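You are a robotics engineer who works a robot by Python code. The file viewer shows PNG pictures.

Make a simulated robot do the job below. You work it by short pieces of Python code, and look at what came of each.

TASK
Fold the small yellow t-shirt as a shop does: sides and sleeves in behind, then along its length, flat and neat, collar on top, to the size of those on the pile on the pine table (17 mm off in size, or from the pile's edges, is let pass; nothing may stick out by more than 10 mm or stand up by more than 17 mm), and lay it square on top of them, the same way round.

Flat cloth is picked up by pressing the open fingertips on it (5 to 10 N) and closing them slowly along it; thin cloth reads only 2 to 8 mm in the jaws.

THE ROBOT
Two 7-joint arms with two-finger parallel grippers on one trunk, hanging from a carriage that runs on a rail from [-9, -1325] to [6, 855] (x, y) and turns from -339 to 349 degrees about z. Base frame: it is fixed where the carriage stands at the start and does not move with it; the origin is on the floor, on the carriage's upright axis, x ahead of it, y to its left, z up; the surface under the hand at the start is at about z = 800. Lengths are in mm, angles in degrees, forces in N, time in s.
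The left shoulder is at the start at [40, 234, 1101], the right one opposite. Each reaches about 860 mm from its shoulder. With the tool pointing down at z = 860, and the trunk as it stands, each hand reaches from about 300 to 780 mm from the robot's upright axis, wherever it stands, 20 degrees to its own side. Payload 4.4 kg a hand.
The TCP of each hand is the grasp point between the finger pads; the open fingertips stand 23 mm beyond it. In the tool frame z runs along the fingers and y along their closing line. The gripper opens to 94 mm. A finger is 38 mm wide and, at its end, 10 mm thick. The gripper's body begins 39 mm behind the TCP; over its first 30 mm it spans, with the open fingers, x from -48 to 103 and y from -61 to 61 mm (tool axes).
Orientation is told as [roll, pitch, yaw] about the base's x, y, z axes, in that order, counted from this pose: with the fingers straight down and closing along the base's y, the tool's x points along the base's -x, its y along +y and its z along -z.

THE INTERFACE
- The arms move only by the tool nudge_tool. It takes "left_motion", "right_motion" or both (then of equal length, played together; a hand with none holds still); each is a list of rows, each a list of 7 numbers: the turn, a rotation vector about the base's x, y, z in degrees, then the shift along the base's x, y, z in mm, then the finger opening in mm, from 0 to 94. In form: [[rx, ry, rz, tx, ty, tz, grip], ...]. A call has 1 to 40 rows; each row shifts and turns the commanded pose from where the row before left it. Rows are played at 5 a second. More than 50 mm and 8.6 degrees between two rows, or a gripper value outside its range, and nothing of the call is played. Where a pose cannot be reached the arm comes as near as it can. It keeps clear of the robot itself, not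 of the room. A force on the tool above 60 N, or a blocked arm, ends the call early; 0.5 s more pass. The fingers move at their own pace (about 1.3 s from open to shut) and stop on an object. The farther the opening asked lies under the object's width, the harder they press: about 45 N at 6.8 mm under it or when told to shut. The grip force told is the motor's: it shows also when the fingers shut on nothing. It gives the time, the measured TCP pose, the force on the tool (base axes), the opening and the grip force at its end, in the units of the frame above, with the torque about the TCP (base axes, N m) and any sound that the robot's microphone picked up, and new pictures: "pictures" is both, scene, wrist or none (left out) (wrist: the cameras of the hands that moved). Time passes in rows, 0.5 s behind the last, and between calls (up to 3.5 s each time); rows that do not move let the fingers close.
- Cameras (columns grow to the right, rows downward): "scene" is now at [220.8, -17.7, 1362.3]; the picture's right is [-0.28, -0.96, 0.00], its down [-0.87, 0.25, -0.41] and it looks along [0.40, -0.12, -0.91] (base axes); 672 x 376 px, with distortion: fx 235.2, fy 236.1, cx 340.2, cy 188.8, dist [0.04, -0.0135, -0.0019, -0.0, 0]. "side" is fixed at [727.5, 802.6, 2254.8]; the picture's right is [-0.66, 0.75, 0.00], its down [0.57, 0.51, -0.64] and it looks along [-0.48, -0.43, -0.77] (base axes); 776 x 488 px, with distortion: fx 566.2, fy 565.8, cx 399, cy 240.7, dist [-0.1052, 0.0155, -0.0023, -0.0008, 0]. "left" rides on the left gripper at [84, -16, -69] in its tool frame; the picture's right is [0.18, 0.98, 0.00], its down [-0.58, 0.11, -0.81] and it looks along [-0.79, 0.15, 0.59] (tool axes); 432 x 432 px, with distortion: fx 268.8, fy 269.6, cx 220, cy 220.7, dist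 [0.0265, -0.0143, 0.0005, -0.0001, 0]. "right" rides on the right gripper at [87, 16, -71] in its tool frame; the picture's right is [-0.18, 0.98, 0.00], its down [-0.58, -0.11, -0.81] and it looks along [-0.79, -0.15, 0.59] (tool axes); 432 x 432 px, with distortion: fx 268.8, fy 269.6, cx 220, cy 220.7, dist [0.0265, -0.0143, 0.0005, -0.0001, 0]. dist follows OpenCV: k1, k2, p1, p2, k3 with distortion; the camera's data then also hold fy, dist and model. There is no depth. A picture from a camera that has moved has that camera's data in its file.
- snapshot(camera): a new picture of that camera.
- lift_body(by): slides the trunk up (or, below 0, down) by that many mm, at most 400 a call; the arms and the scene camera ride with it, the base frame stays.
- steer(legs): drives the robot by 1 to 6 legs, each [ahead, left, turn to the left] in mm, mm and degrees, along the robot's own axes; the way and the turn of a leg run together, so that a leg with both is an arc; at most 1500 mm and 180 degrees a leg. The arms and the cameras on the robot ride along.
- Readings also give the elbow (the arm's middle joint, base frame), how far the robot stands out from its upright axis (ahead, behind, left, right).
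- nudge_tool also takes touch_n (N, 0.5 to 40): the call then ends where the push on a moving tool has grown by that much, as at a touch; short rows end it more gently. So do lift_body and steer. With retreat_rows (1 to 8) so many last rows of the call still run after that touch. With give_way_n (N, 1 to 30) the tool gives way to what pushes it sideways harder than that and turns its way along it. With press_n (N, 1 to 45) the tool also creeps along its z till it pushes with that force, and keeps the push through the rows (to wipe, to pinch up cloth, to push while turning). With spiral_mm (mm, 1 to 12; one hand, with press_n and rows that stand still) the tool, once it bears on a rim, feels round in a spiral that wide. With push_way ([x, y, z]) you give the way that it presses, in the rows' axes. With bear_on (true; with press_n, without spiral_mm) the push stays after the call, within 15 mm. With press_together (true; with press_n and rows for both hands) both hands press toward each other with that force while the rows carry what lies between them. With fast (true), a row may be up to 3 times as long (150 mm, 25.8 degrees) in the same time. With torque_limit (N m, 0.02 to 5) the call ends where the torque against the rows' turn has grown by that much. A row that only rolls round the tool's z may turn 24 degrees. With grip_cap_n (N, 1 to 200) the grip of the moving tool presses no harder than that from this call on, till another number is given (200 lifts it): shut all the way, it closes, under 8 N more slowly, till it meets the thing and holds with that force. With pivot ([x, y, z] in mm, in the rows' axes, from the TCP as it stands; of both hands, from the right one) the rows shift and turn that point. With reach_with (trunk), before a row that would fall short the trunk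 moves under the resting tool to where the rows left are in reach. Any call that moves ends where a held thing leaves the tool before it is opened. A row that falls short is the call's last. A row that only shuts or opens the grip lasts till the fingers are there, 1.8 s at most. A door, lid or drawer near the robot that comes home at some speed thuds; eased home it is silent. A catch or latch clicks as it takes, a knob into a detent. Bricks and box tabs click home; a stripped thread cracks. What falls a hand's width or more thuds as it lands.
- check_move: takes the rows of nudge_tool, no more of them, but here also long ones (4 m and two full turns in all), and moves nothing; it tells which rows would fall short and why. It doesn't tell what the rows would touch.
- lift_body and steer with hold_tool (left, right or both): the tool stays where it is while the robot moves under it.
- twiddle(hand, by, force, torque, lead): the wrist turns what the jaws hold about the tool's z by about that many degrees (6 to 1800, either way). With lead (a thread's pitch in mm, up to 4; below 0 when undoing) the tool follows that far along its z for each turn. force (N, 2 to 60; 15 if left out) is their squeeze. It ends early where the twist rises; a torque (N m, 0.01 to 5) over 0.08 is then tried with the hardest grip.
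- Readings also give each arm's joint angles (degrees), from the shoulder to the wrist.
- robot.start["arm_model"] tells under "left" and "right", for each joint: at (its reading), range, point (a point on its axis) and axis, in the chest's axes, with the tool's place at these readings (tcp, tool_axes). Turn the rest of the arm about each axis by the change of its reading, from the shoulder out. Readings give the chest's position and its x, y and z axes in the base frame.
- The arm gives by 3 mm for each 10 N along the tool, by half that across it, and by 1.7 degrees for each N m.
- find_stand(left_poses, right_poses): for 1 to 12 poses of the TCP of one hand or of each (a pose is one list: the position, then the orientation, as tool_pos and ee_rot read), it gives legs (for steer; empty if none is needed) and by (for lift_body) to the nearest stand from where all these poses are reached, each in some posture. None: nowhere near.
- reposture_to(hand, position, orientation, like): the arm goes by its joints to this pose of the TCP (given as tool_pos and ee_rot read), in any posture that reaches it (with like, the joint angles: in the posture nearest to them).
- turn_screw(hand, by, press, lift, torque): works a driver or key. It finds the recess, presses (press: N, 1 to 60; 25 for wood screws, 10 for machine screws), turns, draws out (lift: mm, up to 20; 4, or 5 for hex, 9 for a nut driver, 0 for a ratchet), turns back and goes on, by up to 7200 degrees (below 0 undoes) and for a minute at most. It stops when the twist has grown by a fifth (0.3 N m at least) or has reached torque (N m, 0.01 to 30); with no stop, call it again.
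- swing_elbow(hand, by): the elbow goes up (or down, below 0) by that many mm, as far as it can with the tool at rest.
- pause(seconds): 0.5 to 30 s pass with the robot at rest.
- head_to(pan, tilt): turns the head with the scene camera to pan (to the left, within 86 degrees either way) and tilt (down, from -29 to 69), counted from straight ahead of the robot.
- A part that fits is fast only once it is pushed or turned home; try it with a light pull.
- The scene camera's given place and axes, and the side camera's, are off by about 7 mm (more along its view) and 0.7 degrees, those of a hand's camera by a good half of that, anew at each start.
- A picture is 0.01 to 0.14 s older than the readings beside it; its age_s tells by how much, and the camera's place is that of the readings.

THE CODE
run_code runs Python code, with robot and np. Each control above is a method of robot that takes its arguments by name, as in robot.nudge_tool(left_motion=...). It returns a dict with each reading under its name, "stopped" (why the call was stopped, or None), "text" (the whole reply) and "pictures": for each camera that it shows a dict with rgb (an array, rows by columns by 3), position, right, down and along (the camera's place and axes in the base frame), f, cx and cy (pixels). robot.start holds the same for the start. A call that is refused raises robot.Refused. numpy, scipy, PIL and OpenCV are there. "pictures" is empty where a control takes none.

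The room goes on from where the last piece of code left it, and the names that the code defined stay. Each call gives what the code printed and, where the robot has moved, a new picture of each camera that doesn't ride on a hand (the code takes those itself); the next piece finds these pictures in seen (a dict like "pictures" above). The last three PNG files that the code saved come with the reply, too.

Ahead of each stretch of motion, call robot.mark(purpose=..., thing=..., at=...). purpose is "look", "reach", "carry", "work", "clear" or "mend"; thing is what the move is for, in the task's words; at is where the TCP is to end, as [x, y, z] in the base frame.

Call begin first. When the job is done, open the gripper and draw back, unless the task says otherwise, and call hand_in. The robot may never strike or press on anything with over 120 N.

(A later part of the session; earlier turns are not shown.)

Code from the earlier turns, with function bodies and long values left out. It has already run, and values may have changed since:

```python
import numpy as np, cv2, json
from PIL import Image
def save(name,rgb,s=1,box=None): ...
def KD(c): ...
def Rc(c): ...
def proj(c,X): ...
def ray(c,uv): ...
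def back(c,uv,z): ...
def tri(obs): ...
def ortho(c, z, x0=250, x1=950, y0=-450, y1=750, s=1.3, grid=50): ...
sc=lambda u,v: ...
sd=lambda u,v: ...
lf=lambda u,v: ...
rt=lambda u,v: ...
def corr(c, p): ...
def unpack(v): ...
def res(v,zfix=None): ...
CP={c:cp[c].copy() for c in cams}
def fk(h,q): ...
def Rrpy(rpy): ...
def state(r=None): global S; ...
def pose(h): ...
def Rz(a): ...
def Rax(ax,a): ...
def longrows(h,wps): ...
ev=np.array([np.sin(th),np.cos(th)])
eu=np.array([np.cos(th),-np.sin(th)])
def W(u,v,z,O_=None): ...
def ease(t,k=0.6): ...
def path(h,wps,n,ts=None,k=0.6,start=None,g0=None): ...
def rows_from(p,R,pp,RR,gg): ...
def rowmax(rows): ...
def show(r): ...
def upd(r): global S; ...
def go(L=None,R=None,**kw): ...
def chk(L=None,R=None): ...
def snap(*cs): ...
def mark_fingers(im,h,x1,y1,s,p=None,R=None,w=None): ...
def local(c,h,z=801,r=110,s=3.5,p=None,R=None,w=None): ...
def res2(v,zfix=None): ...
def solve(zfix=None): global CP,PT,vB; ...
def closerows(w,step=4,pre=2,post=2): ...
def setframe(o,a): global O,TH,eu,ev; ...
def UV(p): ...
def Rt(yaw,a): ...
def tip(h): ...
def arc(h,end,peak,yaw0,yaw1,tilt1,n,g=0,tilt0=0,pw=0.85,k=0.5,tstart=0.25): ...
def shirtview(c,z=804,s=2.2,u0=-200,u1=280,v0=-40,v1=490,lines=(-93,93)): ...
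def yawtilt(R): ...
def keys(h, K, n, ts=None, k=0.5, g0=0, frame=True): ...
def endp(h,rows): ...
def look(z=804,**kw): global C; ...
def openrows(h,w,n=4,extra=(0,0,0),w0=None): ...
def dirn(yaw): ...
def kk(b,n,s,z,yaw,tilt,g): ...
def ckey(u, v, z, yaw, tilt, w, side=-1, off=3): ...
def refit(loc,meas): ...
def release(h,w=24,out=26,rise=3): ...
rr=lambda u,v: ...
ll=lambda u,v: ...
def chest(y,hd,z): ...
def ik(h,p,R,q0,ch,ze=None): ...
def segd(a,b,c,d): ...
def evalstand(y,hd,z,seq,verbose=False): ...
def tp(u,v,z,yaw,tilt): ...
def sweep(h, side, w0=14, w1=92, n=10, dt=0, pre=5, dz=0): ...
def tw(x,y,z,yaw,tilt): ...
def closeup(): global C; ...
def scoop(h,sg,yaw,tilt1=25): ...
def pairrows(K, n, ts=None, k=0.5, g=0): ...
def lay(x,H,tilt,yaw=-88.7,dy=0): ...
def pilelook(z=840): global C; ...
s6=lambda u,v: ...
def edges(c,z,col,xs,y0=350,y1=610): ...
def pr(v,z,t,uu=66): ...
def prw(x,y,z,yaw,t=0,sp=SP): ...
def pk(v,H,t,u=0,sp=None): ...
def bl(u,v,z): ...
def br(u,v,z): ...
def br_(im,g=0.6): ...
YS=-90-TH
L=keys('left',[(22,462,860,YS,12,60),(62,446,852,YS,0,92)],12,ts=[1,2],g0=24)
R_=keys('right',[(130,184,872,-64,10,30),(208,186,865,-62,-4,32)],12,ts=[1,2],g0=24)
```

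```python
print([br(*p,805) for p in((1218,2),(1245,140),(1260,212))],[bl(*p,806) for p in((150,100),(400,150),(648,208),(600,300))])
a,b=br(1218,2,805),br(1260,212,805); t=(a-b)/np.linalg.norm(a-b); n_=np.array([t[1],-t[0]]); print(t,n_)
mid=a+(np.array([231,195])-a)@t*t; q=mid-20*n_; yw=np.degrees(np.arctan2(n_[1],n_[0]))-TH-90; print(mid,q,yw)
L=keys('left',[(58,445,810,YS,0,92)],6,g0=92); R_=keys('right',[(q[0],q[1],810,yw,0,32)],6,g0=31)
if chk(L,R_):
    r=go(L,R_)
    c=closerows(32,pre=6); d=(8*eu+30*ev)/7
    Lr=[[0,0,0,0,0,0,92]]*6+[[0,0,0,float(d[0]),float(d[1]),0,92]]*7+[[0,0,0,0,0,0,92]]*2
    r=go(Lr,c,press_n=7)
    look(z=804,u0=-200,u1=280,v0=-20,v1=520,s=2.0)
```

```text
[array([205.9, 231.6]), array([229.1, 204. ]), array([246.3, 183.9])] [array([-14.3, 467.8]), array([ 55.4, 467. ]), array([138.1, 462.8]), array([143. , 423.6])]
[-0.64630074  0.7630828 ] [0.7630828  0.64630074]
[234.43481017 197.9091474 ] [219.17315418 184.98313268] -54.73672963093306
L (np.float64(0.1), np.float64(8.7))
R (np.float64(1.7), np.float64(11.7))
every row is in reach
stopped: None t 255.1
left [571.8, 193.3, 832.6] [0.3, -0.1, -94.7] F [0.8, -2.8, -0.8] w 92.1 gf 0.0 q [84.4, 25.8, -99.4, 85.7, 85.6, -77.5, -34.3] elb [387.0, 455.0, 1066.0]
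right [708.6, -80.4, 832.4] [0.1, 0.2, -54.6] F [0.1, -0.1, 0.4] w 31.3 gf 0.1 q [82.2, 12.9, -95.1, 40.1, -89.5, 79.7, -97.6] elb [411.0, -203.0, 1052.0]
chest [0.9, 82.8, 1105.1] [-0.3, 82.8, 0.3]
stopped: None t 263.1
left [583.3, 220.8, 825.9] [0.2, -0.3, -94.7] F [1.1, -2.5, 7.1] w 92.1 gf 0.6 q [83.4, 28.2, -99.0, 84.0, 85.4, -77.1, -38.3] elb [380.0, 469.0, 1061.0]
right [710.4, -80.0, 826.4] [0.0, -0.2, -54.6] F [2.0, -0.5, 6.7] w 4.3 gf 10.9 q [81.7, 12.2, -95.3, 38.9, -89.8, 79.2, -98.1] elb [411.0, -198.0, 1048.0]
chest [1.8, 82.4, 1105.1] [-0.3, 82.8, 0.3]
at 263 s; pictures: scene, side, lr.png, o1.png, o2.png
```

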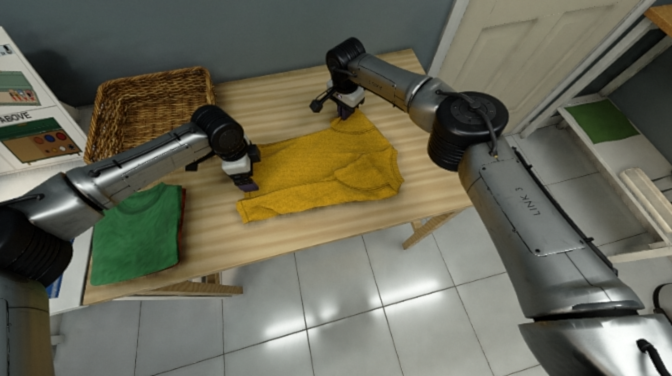

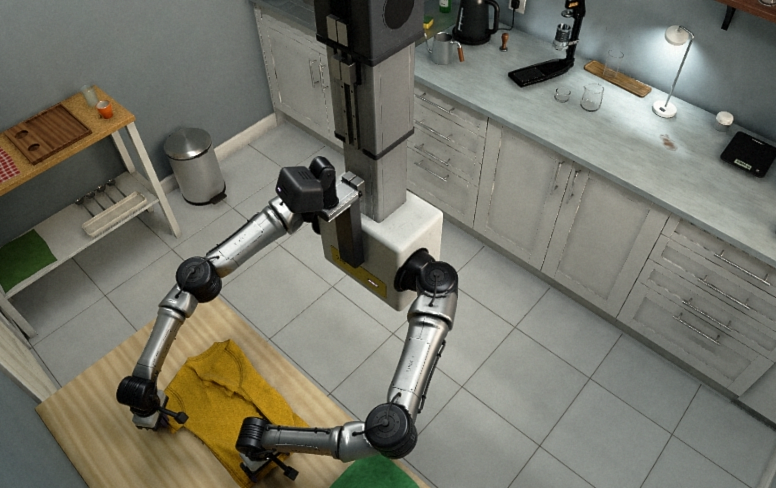

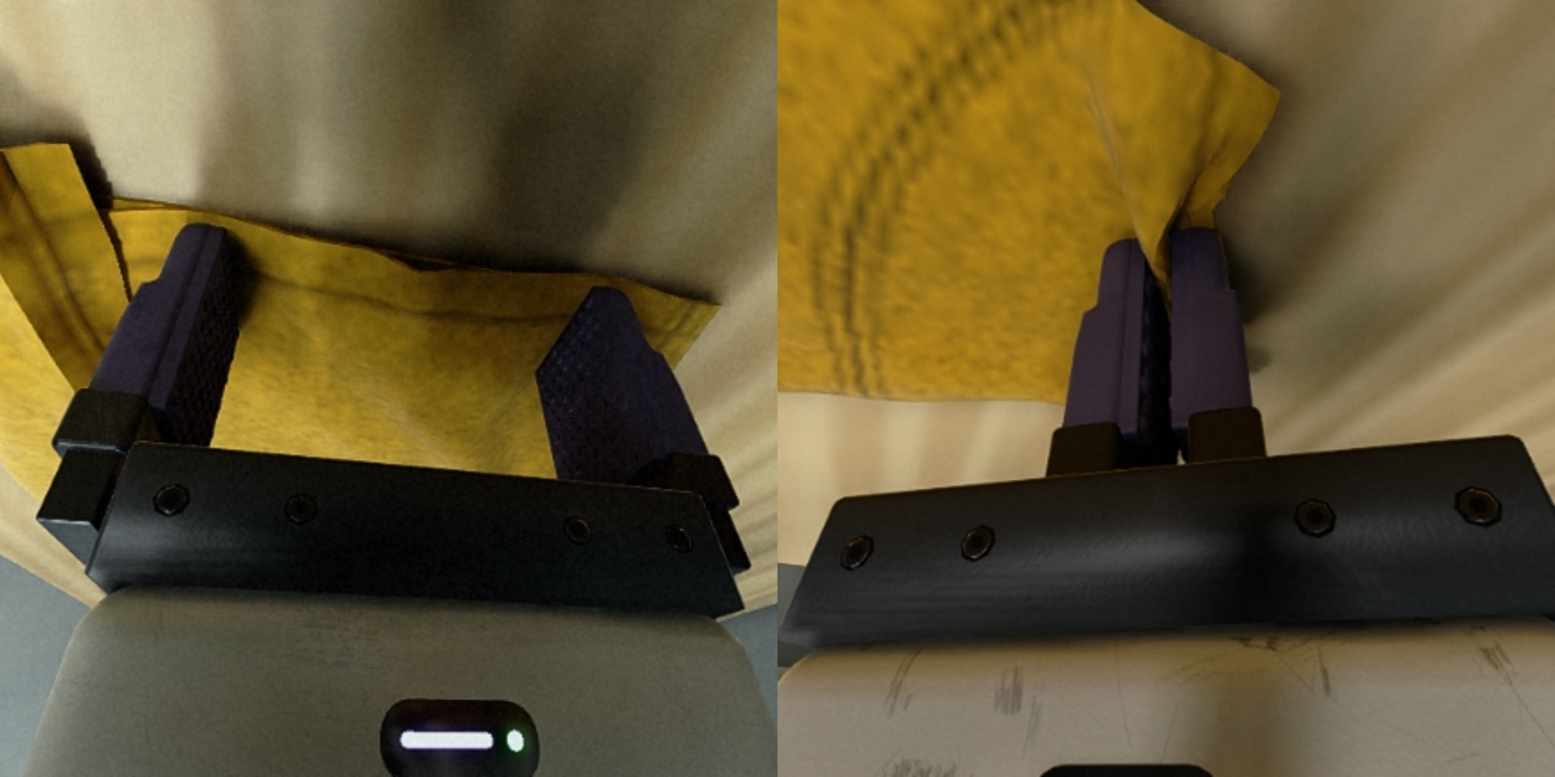

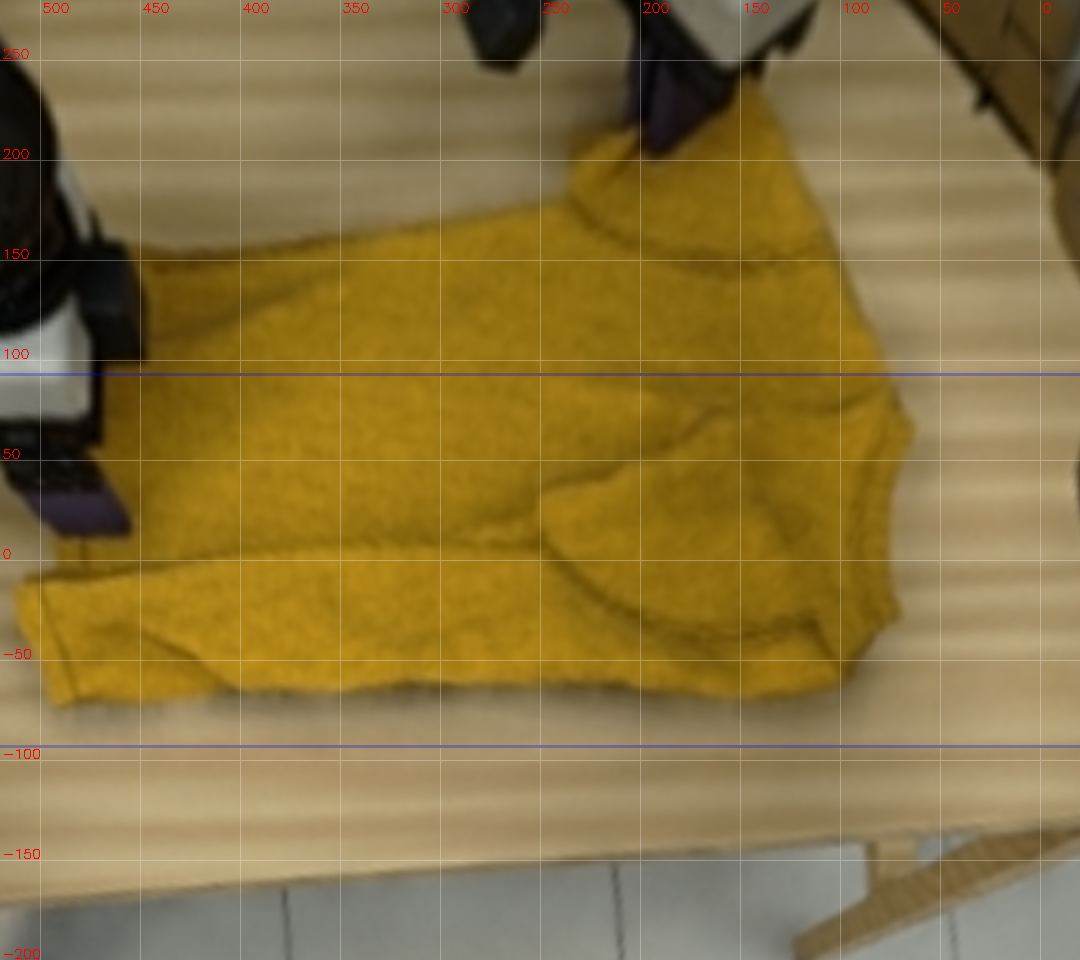

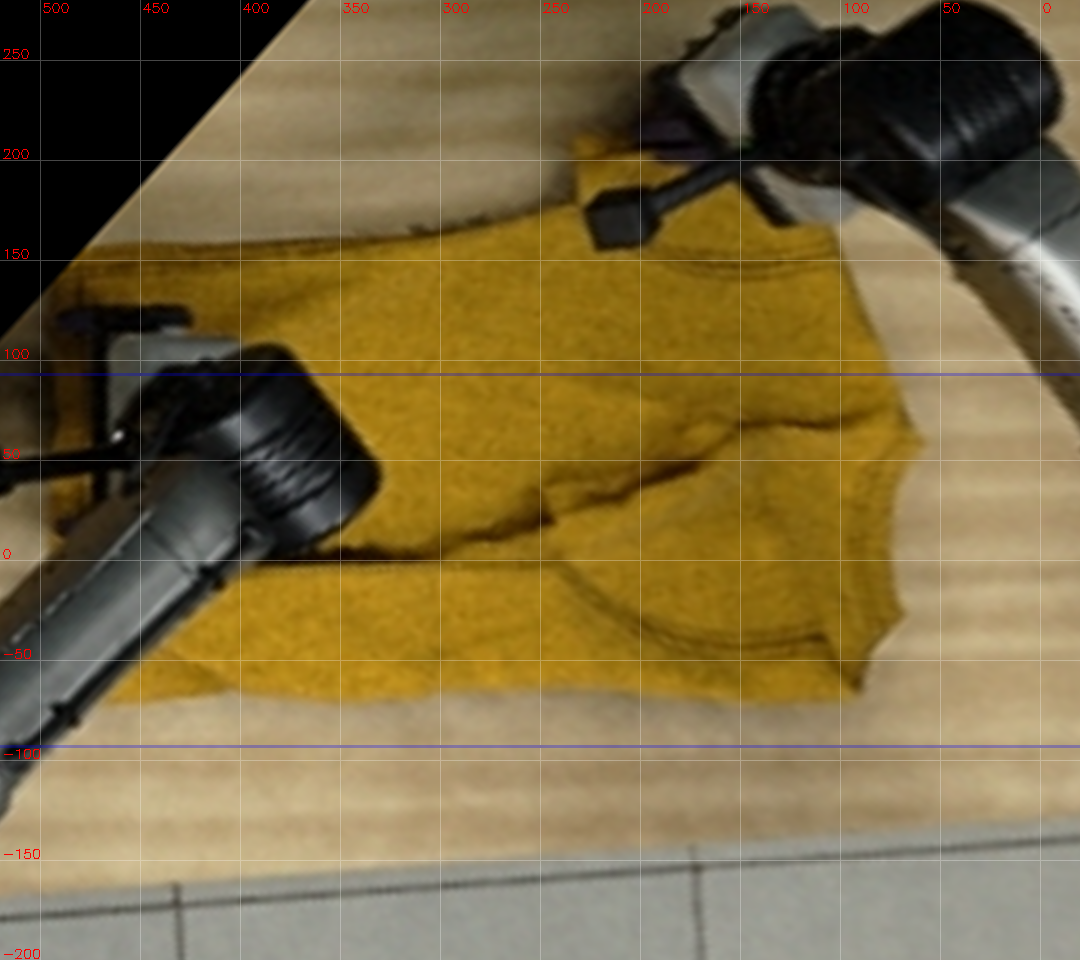

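```python
robot.mark(purpose="mend",thing="far side of the yellow t-shirt: draw it flat",at=[float(x) for x in W(240,195,840)])
q=UV(tip('right')); print(q)
R_=keys('right',[(q[0]+5,q[1]+2,814,-56,-6,0),(q[0]+23,q[1]+12,818,-60,-14,0)],8,ts=[1,2.2])
d=(4*eu+12*ev)/8; Lr=[[0,0,0,float(d[0]),float(d[1]),0,92]]*8
if chk(Lr,R_):
    r=go(Lr,R_)
    look(z=804,u0=-200,u1=280,v0=-10,v1=530,s=2.0)
```

```text
[220.17556867 184.82744694]
L (np.float64(0.0), np.float64(1.6))
R (np.float64(2.4), np.float64(4.9))
every row is in reach
stopped: None t 265.2
left [587.8, 232.9, 825.9] [0.2, -0.3, -94.7] F [1.3, -3.4, 6.6] w 92.1 gf 0.1 q [83.3, 29.1, -98.7, 83.2, 85.6, -77.1, -40.0] elb [378.0, 475.0, 1061.0]
right [728.2, -73.2, 836.0] [13.9, 0.1, -60.2] F [-0.9, -0.1, 1.1] w 4.0 gf 9.9 q [81.4, 17.8, -93.0, 48.6, -92.9, 66.5, -88.2] elb [404.0, -234.0, 1049.0]
chest [1.2, 82.7, 1105.1] [-0.3, 82.8, 0.3]
at 265 s; pictures: scene, side, lr.png, o1.png, o2.png
```

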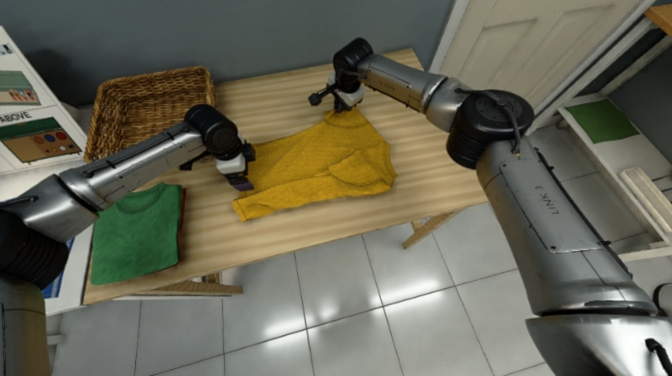

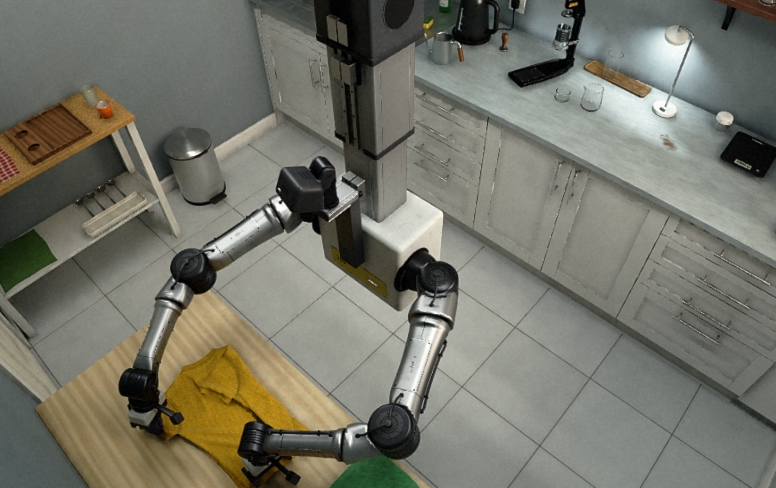

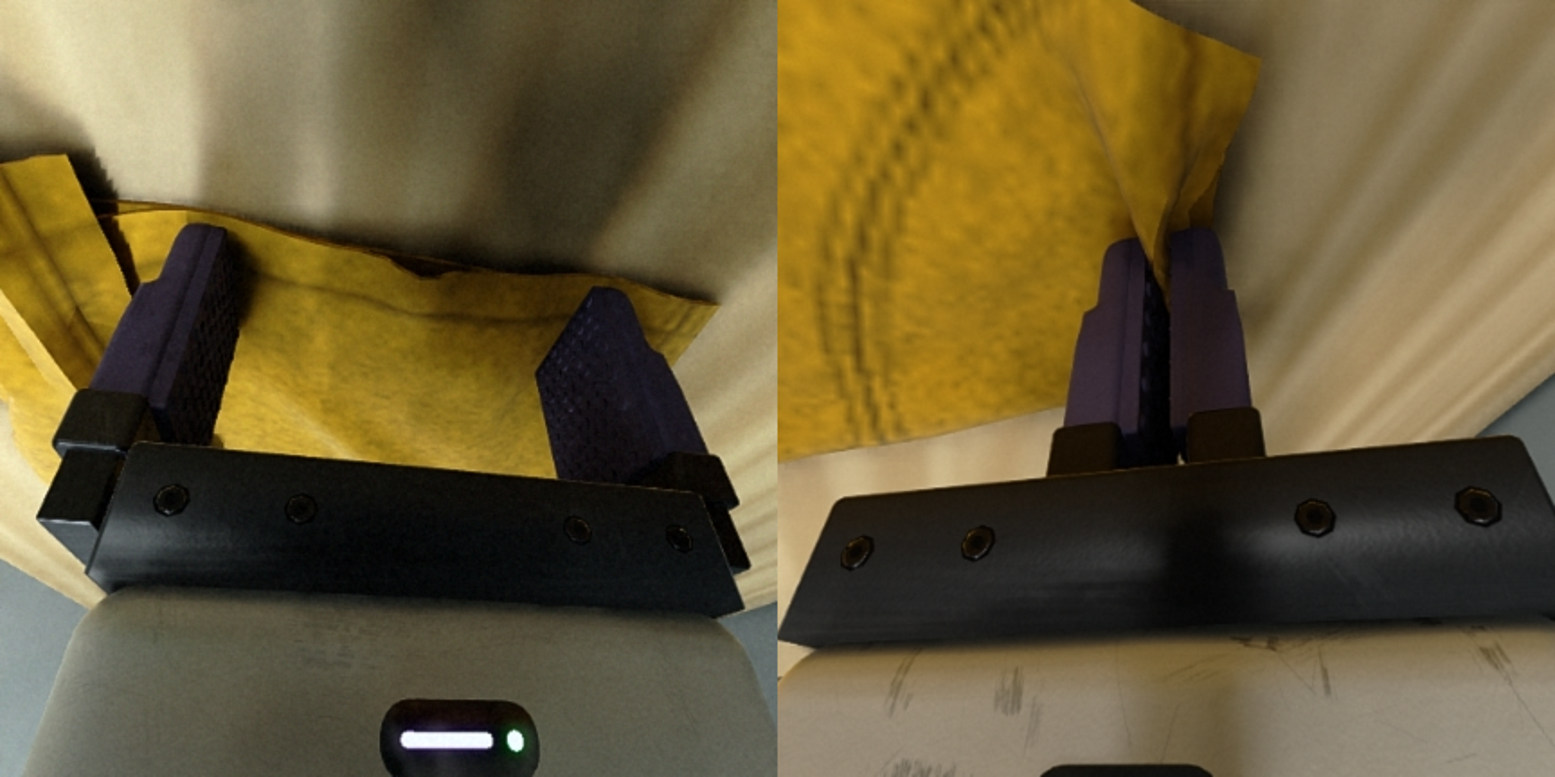

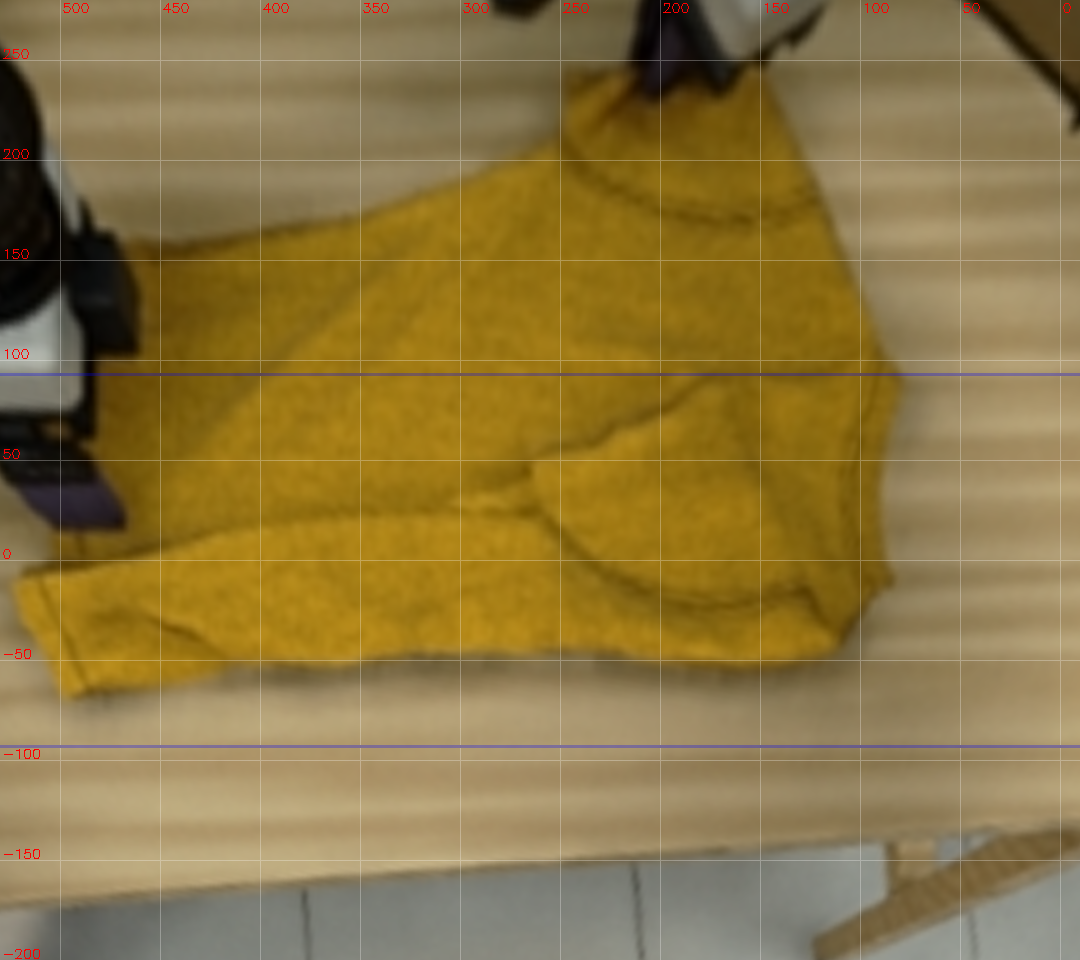

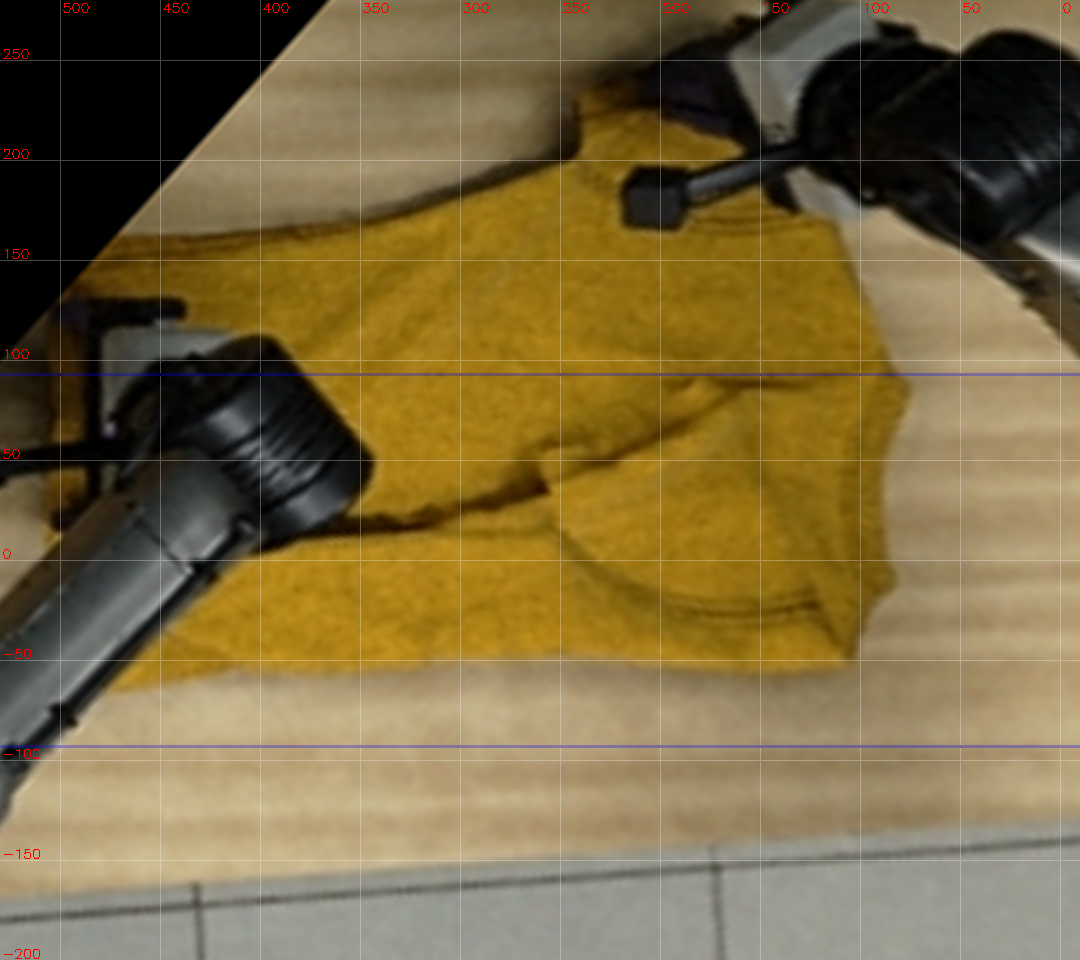

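```python
robot.mark(purpose="mend",thing="near shoulder of the yellow t-shirt: pin it",at=[float(x) for x in W(-28,182,835)])
evalstand(82.8,0.3,1102,[(tp(-28,182,812,-TH,0),tp(243,197,818,-60,-14)),(tp(-58,120,806,-TH,0),tp(228,149,818,-60,-14))],True)
L=keys('left',[(68,484,840,YS,0,92),(30,370,872,YS+40,0,92),(-22,215,850,-TH-8,0,92),(-28,182,814,-TH,0,92)],22,ts=[0.8,2,3.4,4.3],g0=92,k=0.3)
if chk(L,None):
    r=go(L,None)
    r=go([[0,0,0,0,0,0,92]]*5,None,press_n=7)
    look(z=804,u0=-200,u1=280,v0=-10,v1=530,s=2.0)
```

```text
0.0 138 [  92.   -7. -110.   80.   95.  -71.   80.] [  92.   14. -122.   48.  -66.   55.  -91.]
0.0 145 [  91.  -16. -111.   74.   97.  -70.   84.] [  92.   23. -116.   58.  -74.   56.  -89.]
L (np.float64(9.9), np.float64(31.3))
every row is in reach
Traceback (most recent call last):
  File "code88", line 5, in <module>
    r=go(L,None)
  File "code5", line 38, in go
    r=robot.nudge_tool(**a,**kw); upd(r); show(r); return r
Refused: row 8 steps farther than a row can; nothing moved
at 265 s; pictures: scene, side
```

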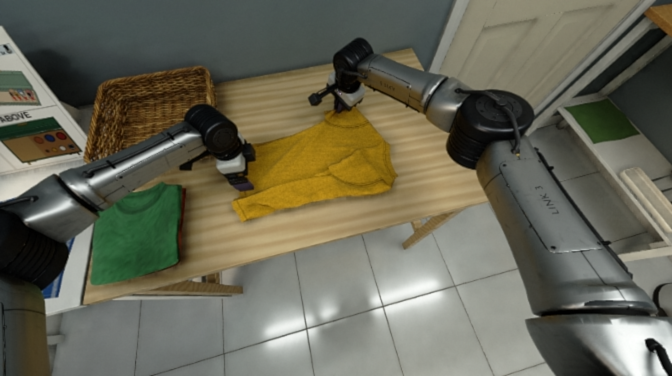

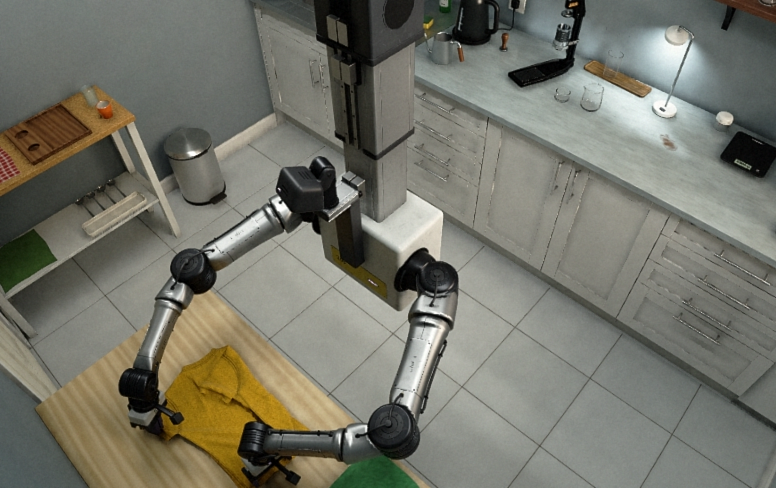

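```python
_chk=chk
def chk(L=None,R=None):
    ok=_chk(L,R)
    for M in (L,R):
        if M is not None:
            a,b=rowmax(M); ok=ok and a<8.55 and b<49.5
    return ok
L=keys('left',[(68,484,840,YS,0,92),(30,370,872,YS+38,0,92),(-22,222,850,-TH-10,0,92),(-28,184,814,-TH,0,92)],25,ts=[0.7,2,3.4,4.3],g0=92,k=0.25)
if chk(L,None):
    r=go(L,None)
    r=go([[0,0,0,0,0,0,92]]*5,None,press_n=7)
    look(z=804,u0=-200,u1=280,v0=-10,v1=530,s=2.0)
```

```text
L (np.float64(7.4), np.float64(25.5))
every row is in reach
stopped: None t 270.5
left [462.1, -58.0, 833.0] [0.2, 0.3, -5.3] F [-1.0, -2.0, 0.1] w 92.1 gf 0.1 q [81.7, -4.5, -97.9, 80.2, 83.3, -81.8, 80.0] elb [406.0, 259.0, 1047.0]
right [727.7, -73.3, 835.8] [13.9, 0.0, -60.1] F [0.0, -0.6, 0.8] w 4.0 gf 10.1 q [81.4, 17.8, -93.0, 48.6, -92.9, 66.5, -88.2] elb [404.0, -234.0, 1049.0]
chest [0.8, 82.6, 1104.8] [-0.3, 82.8, 0.3]
stopped: None t 271.8
left [462.7, -57.8, 827.7] [0.1, 0.3, -5.3] F [-2.2, -0.6, 7.6] w 92.1 gf 0.1 q [81.1, -4.5, -98.1, 79.8, 82.8, -81.4, 79.9] elb [406.0, 259.0, 1043.0]
right [728.0, -73.2, 835.8] [13.9, 0.0, -60.1] F [-0.1, -0.6, 0.9] w 4.0 gf 9.7 q [81.4, 17.8, -93.0, 48.6, -92.9, 66.5, -88.2] elb [404.0, -234.0, 1049.0]
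chest [1.0, 82.8, 1104.9] [-0.3, 82.8, 0.3]
at 272 s; pictures: scene, side, lr.png, o1.png, o2.png
```

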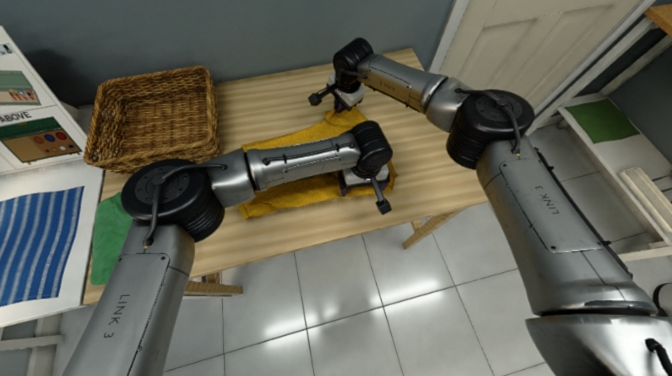

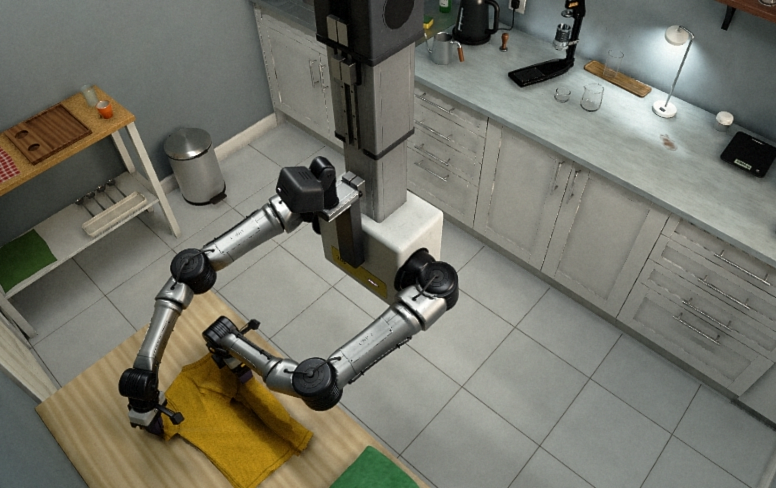

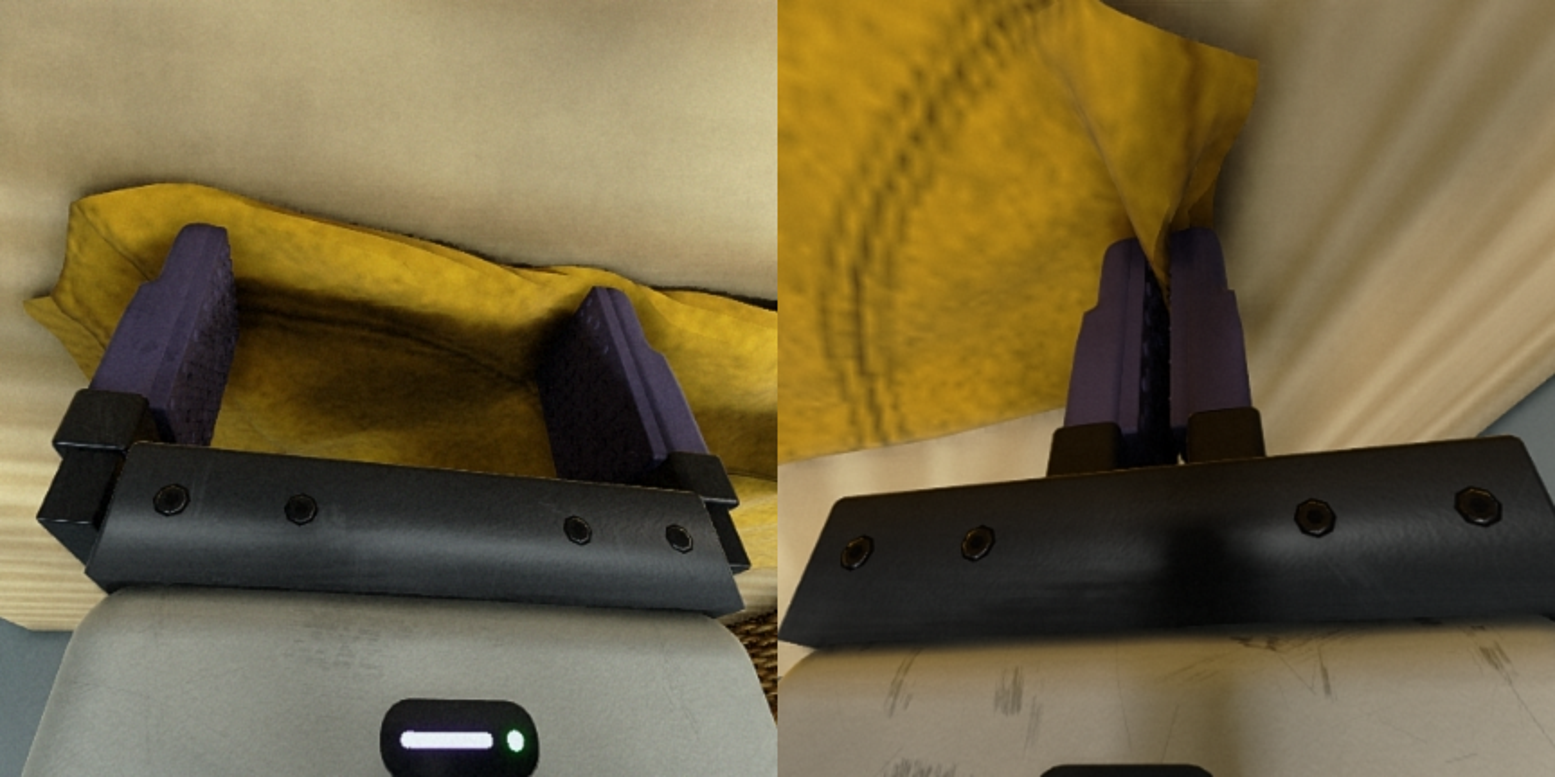

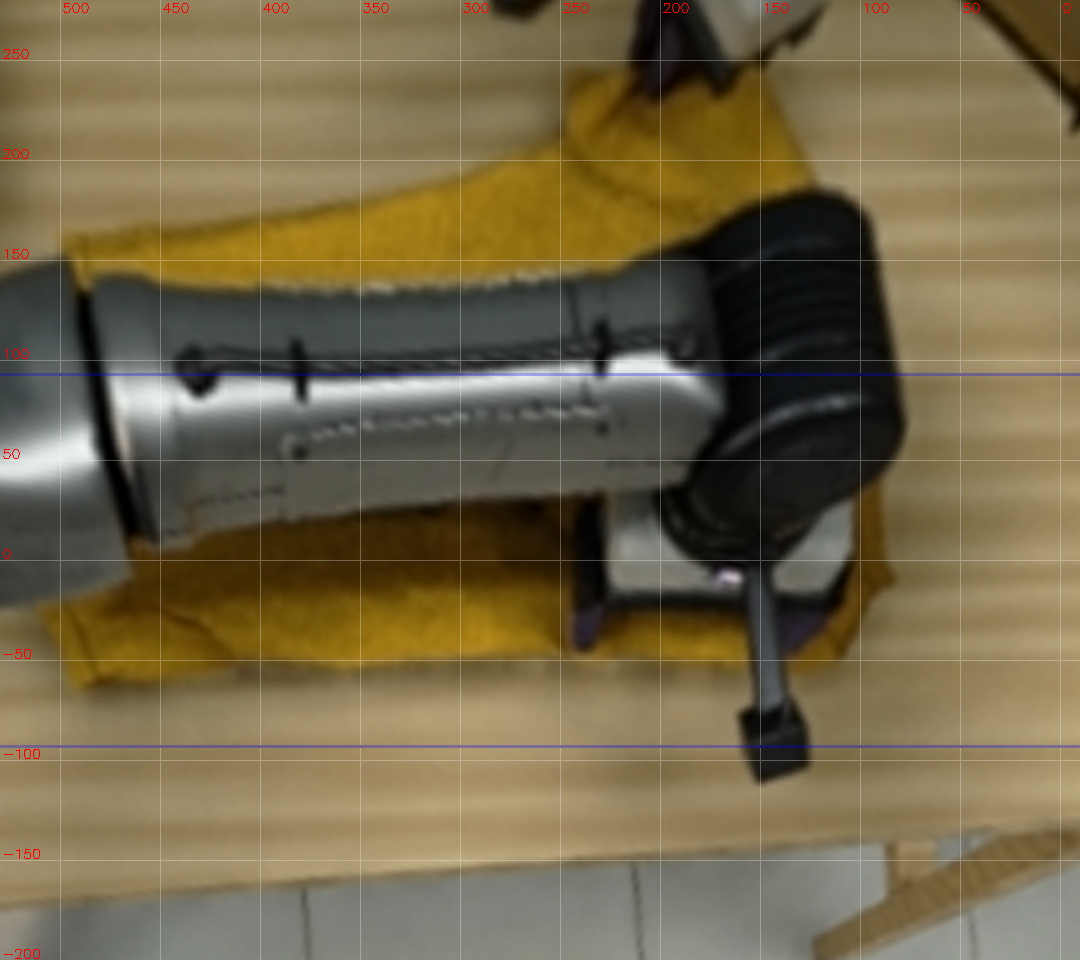

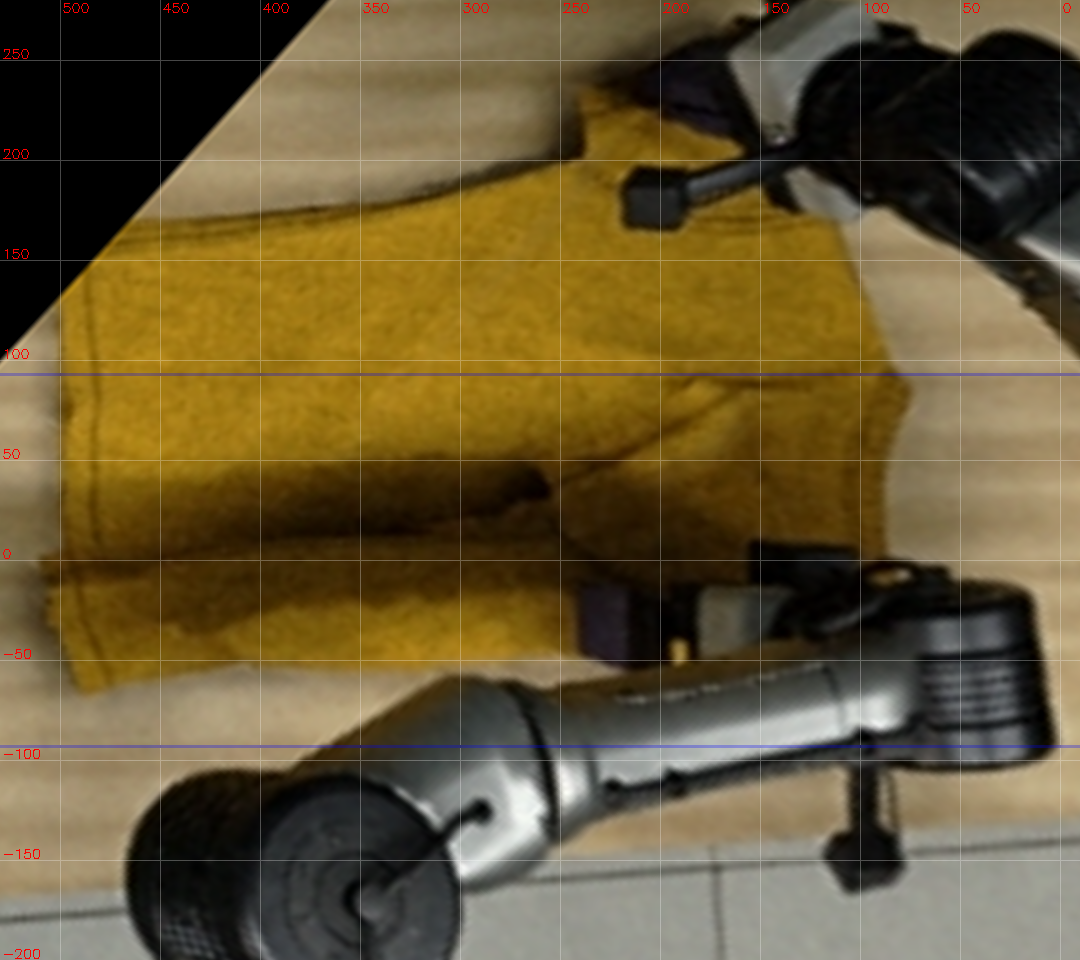

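```python
robot.mark(purpose="mend",thing="yellow t-shirt: draw it flat and back",at=[float(x) for x in W(-58,122,828)])
n=12; e=np.diff(np.r_[0,ease(np.arange(1,n+1)/n,0.6)]); dl=-30*eu-62*ev; dr=-15*eu-49*ev
Lr=[[0,0,0,float(dl[0]*a),float(dl[1]*a),0,92] for a in e]; Rr=[[0,0,0,float(dr[0]*a),float(dr[1]*a),float(-5*a),0] for a in e]
if chk(Lr,Rr):
    r=go(Lr,Rr)
    look(z=804,u0=-200,u1=280,v0=-10,v1=530,s=2.0)
```

```text
L (np.float64(0.0), np.float64(7.6))
R (np.float64(0.0), np.float64(5.7))
every row is in reach
stopped: None t 274.6
left [428.4, -116.3, 827.8] [0.2, 0.1, -5.3] F [4.7, 1.6, 9.7] w 92.1 gf 0.0 q [79.8, -13.1, -97.6, 75.0, 81.8, -82.6, 83.7] elb [392.0, 204.0, 1037.0]
right [709.2, -120.1, 831.3] [13.9, 0.0, -60.1] F [0.8, 1.1, 1.4] w 4.0 gf 10.6 q [81.1, 26.1, -93.3, 57.8, -93.7, 65.7, -87.1] elb [389.0, -285.9, 1049.0]
chest [1.4, 83.0, 1104.8] [-0.3, 82.8, 0.3]
at 275 s; pictures: scene, side, lr.png, o1.png, o2.png
```

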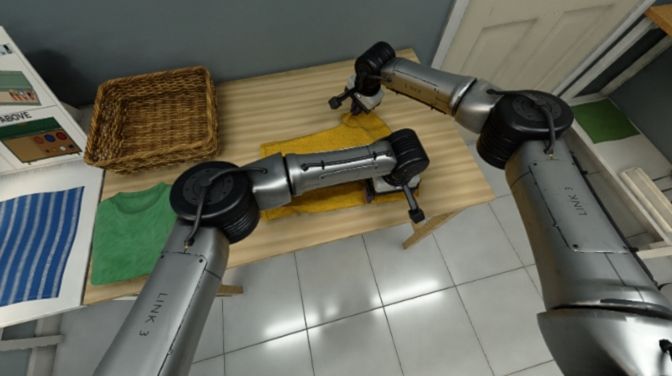

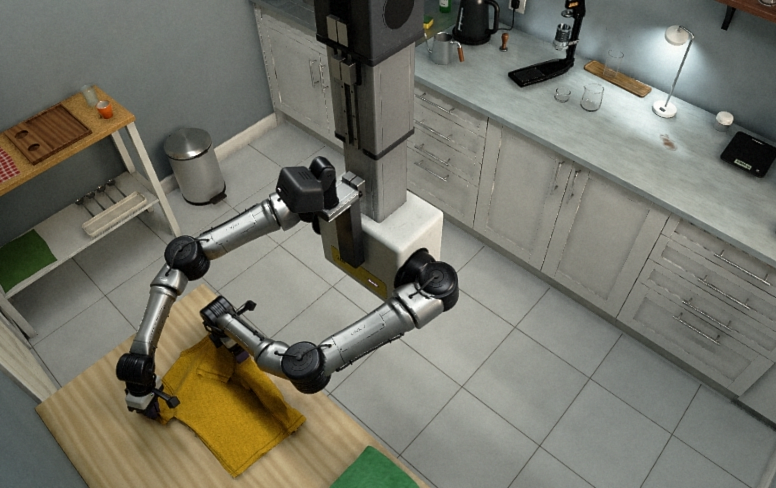

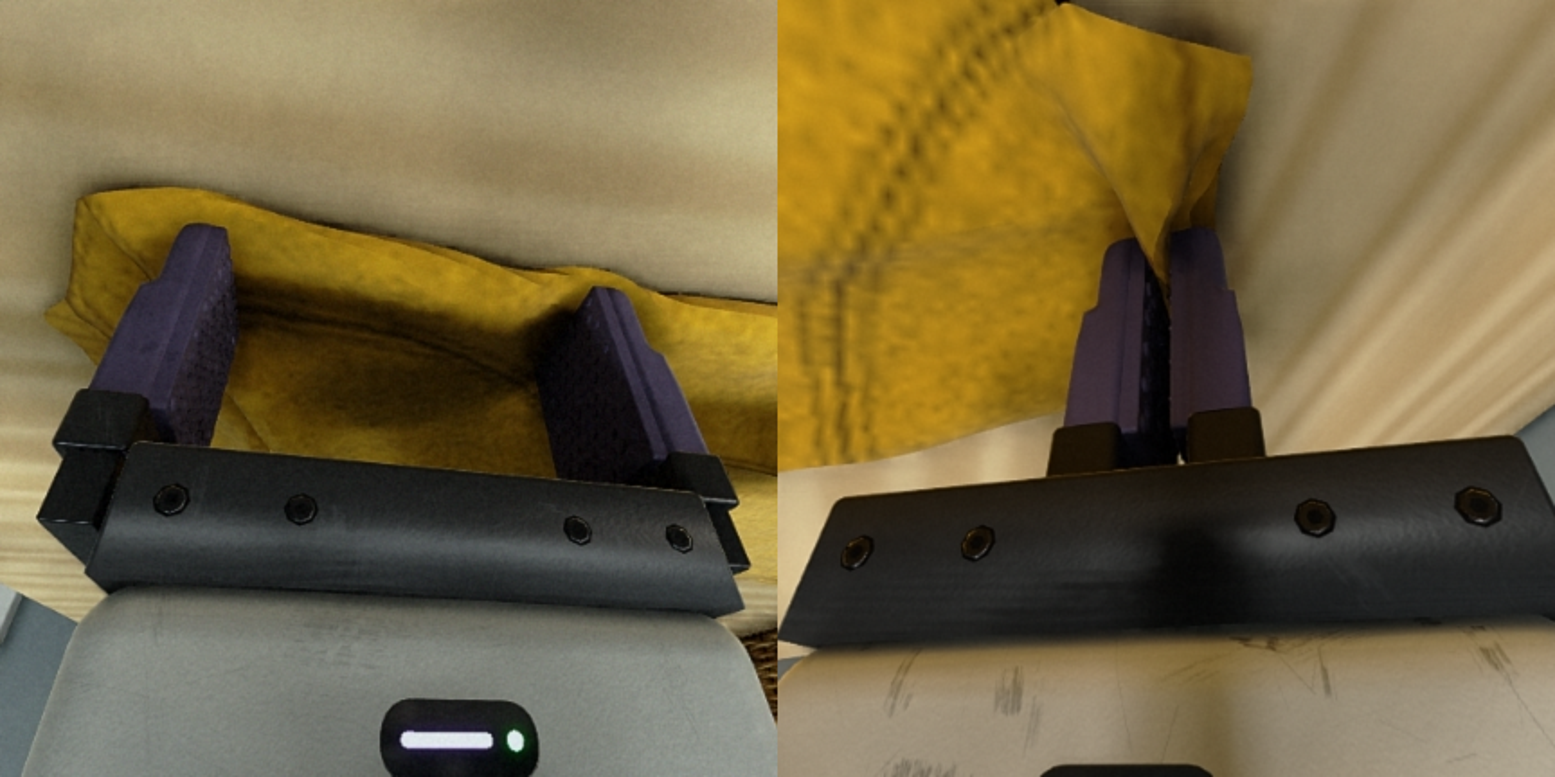

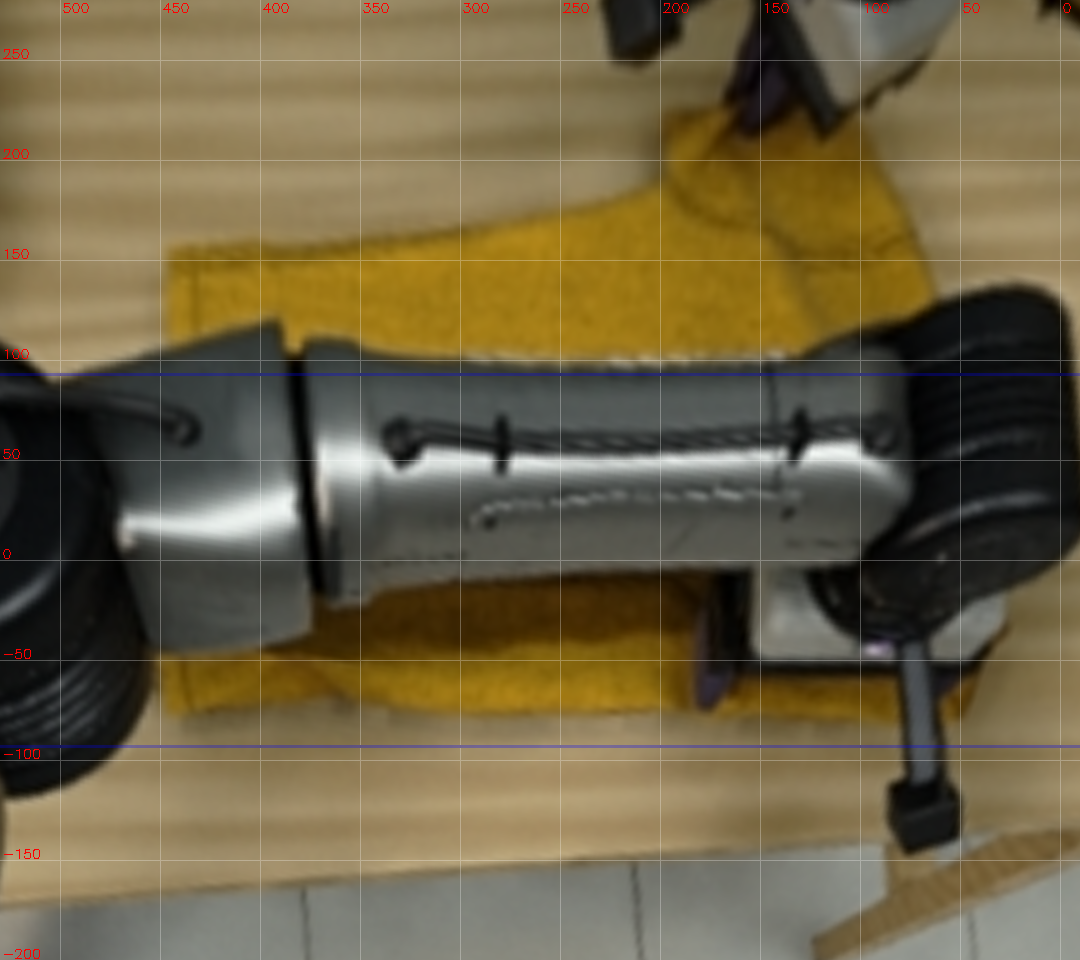

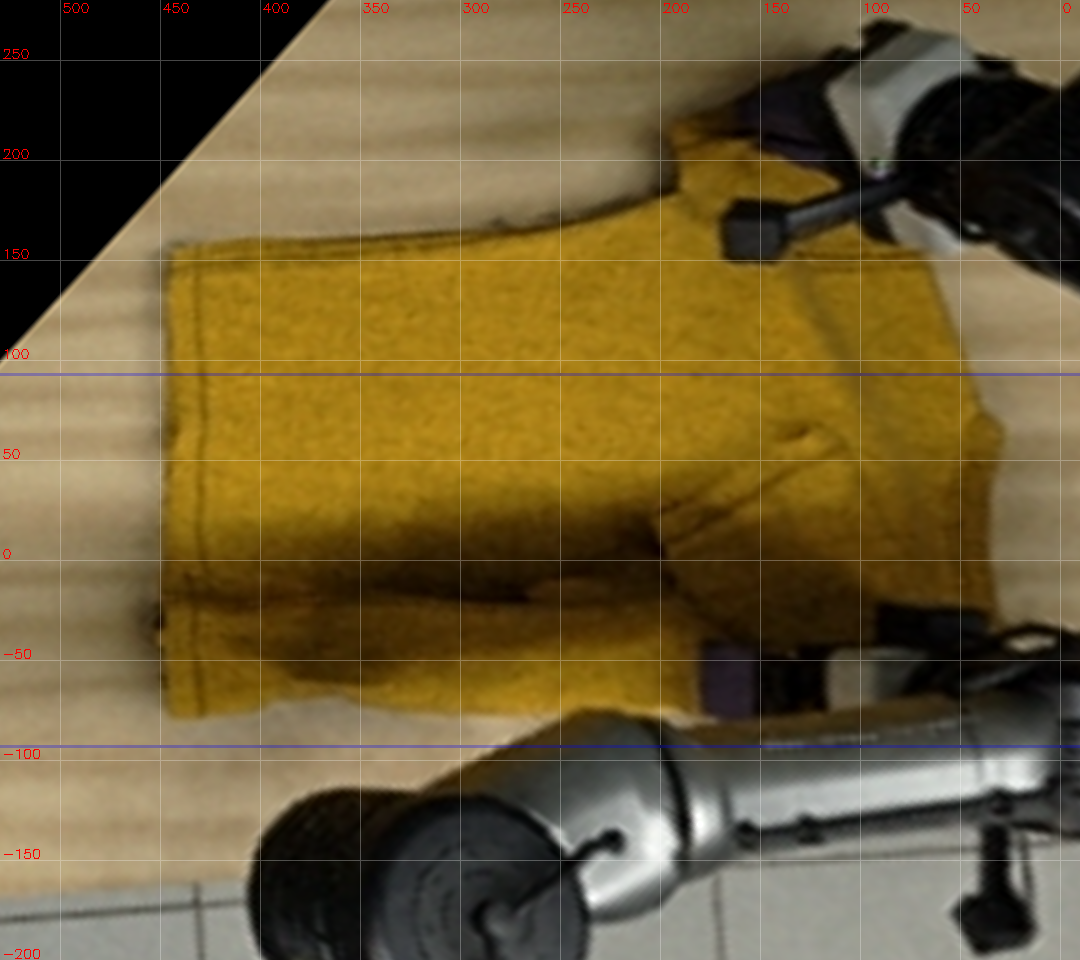

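```python
print(robot.start['pictures'].keys())
c0=corr(robot.start['pictures']['side'],CP['side']); c1=corr(robot.start['pictures']['scene'],CP['scene'])
Image.fromarray(np.hstack([ortho(c0,802,300,900,-350,350,1.3,50),ortho(c1,802,300,900,-350,350,1.3,50)])).save('o1.png')
```

```text
dict_keys(['scene', 'right', 'left', 'side'])
at 275 s; pictures: o1.png
```

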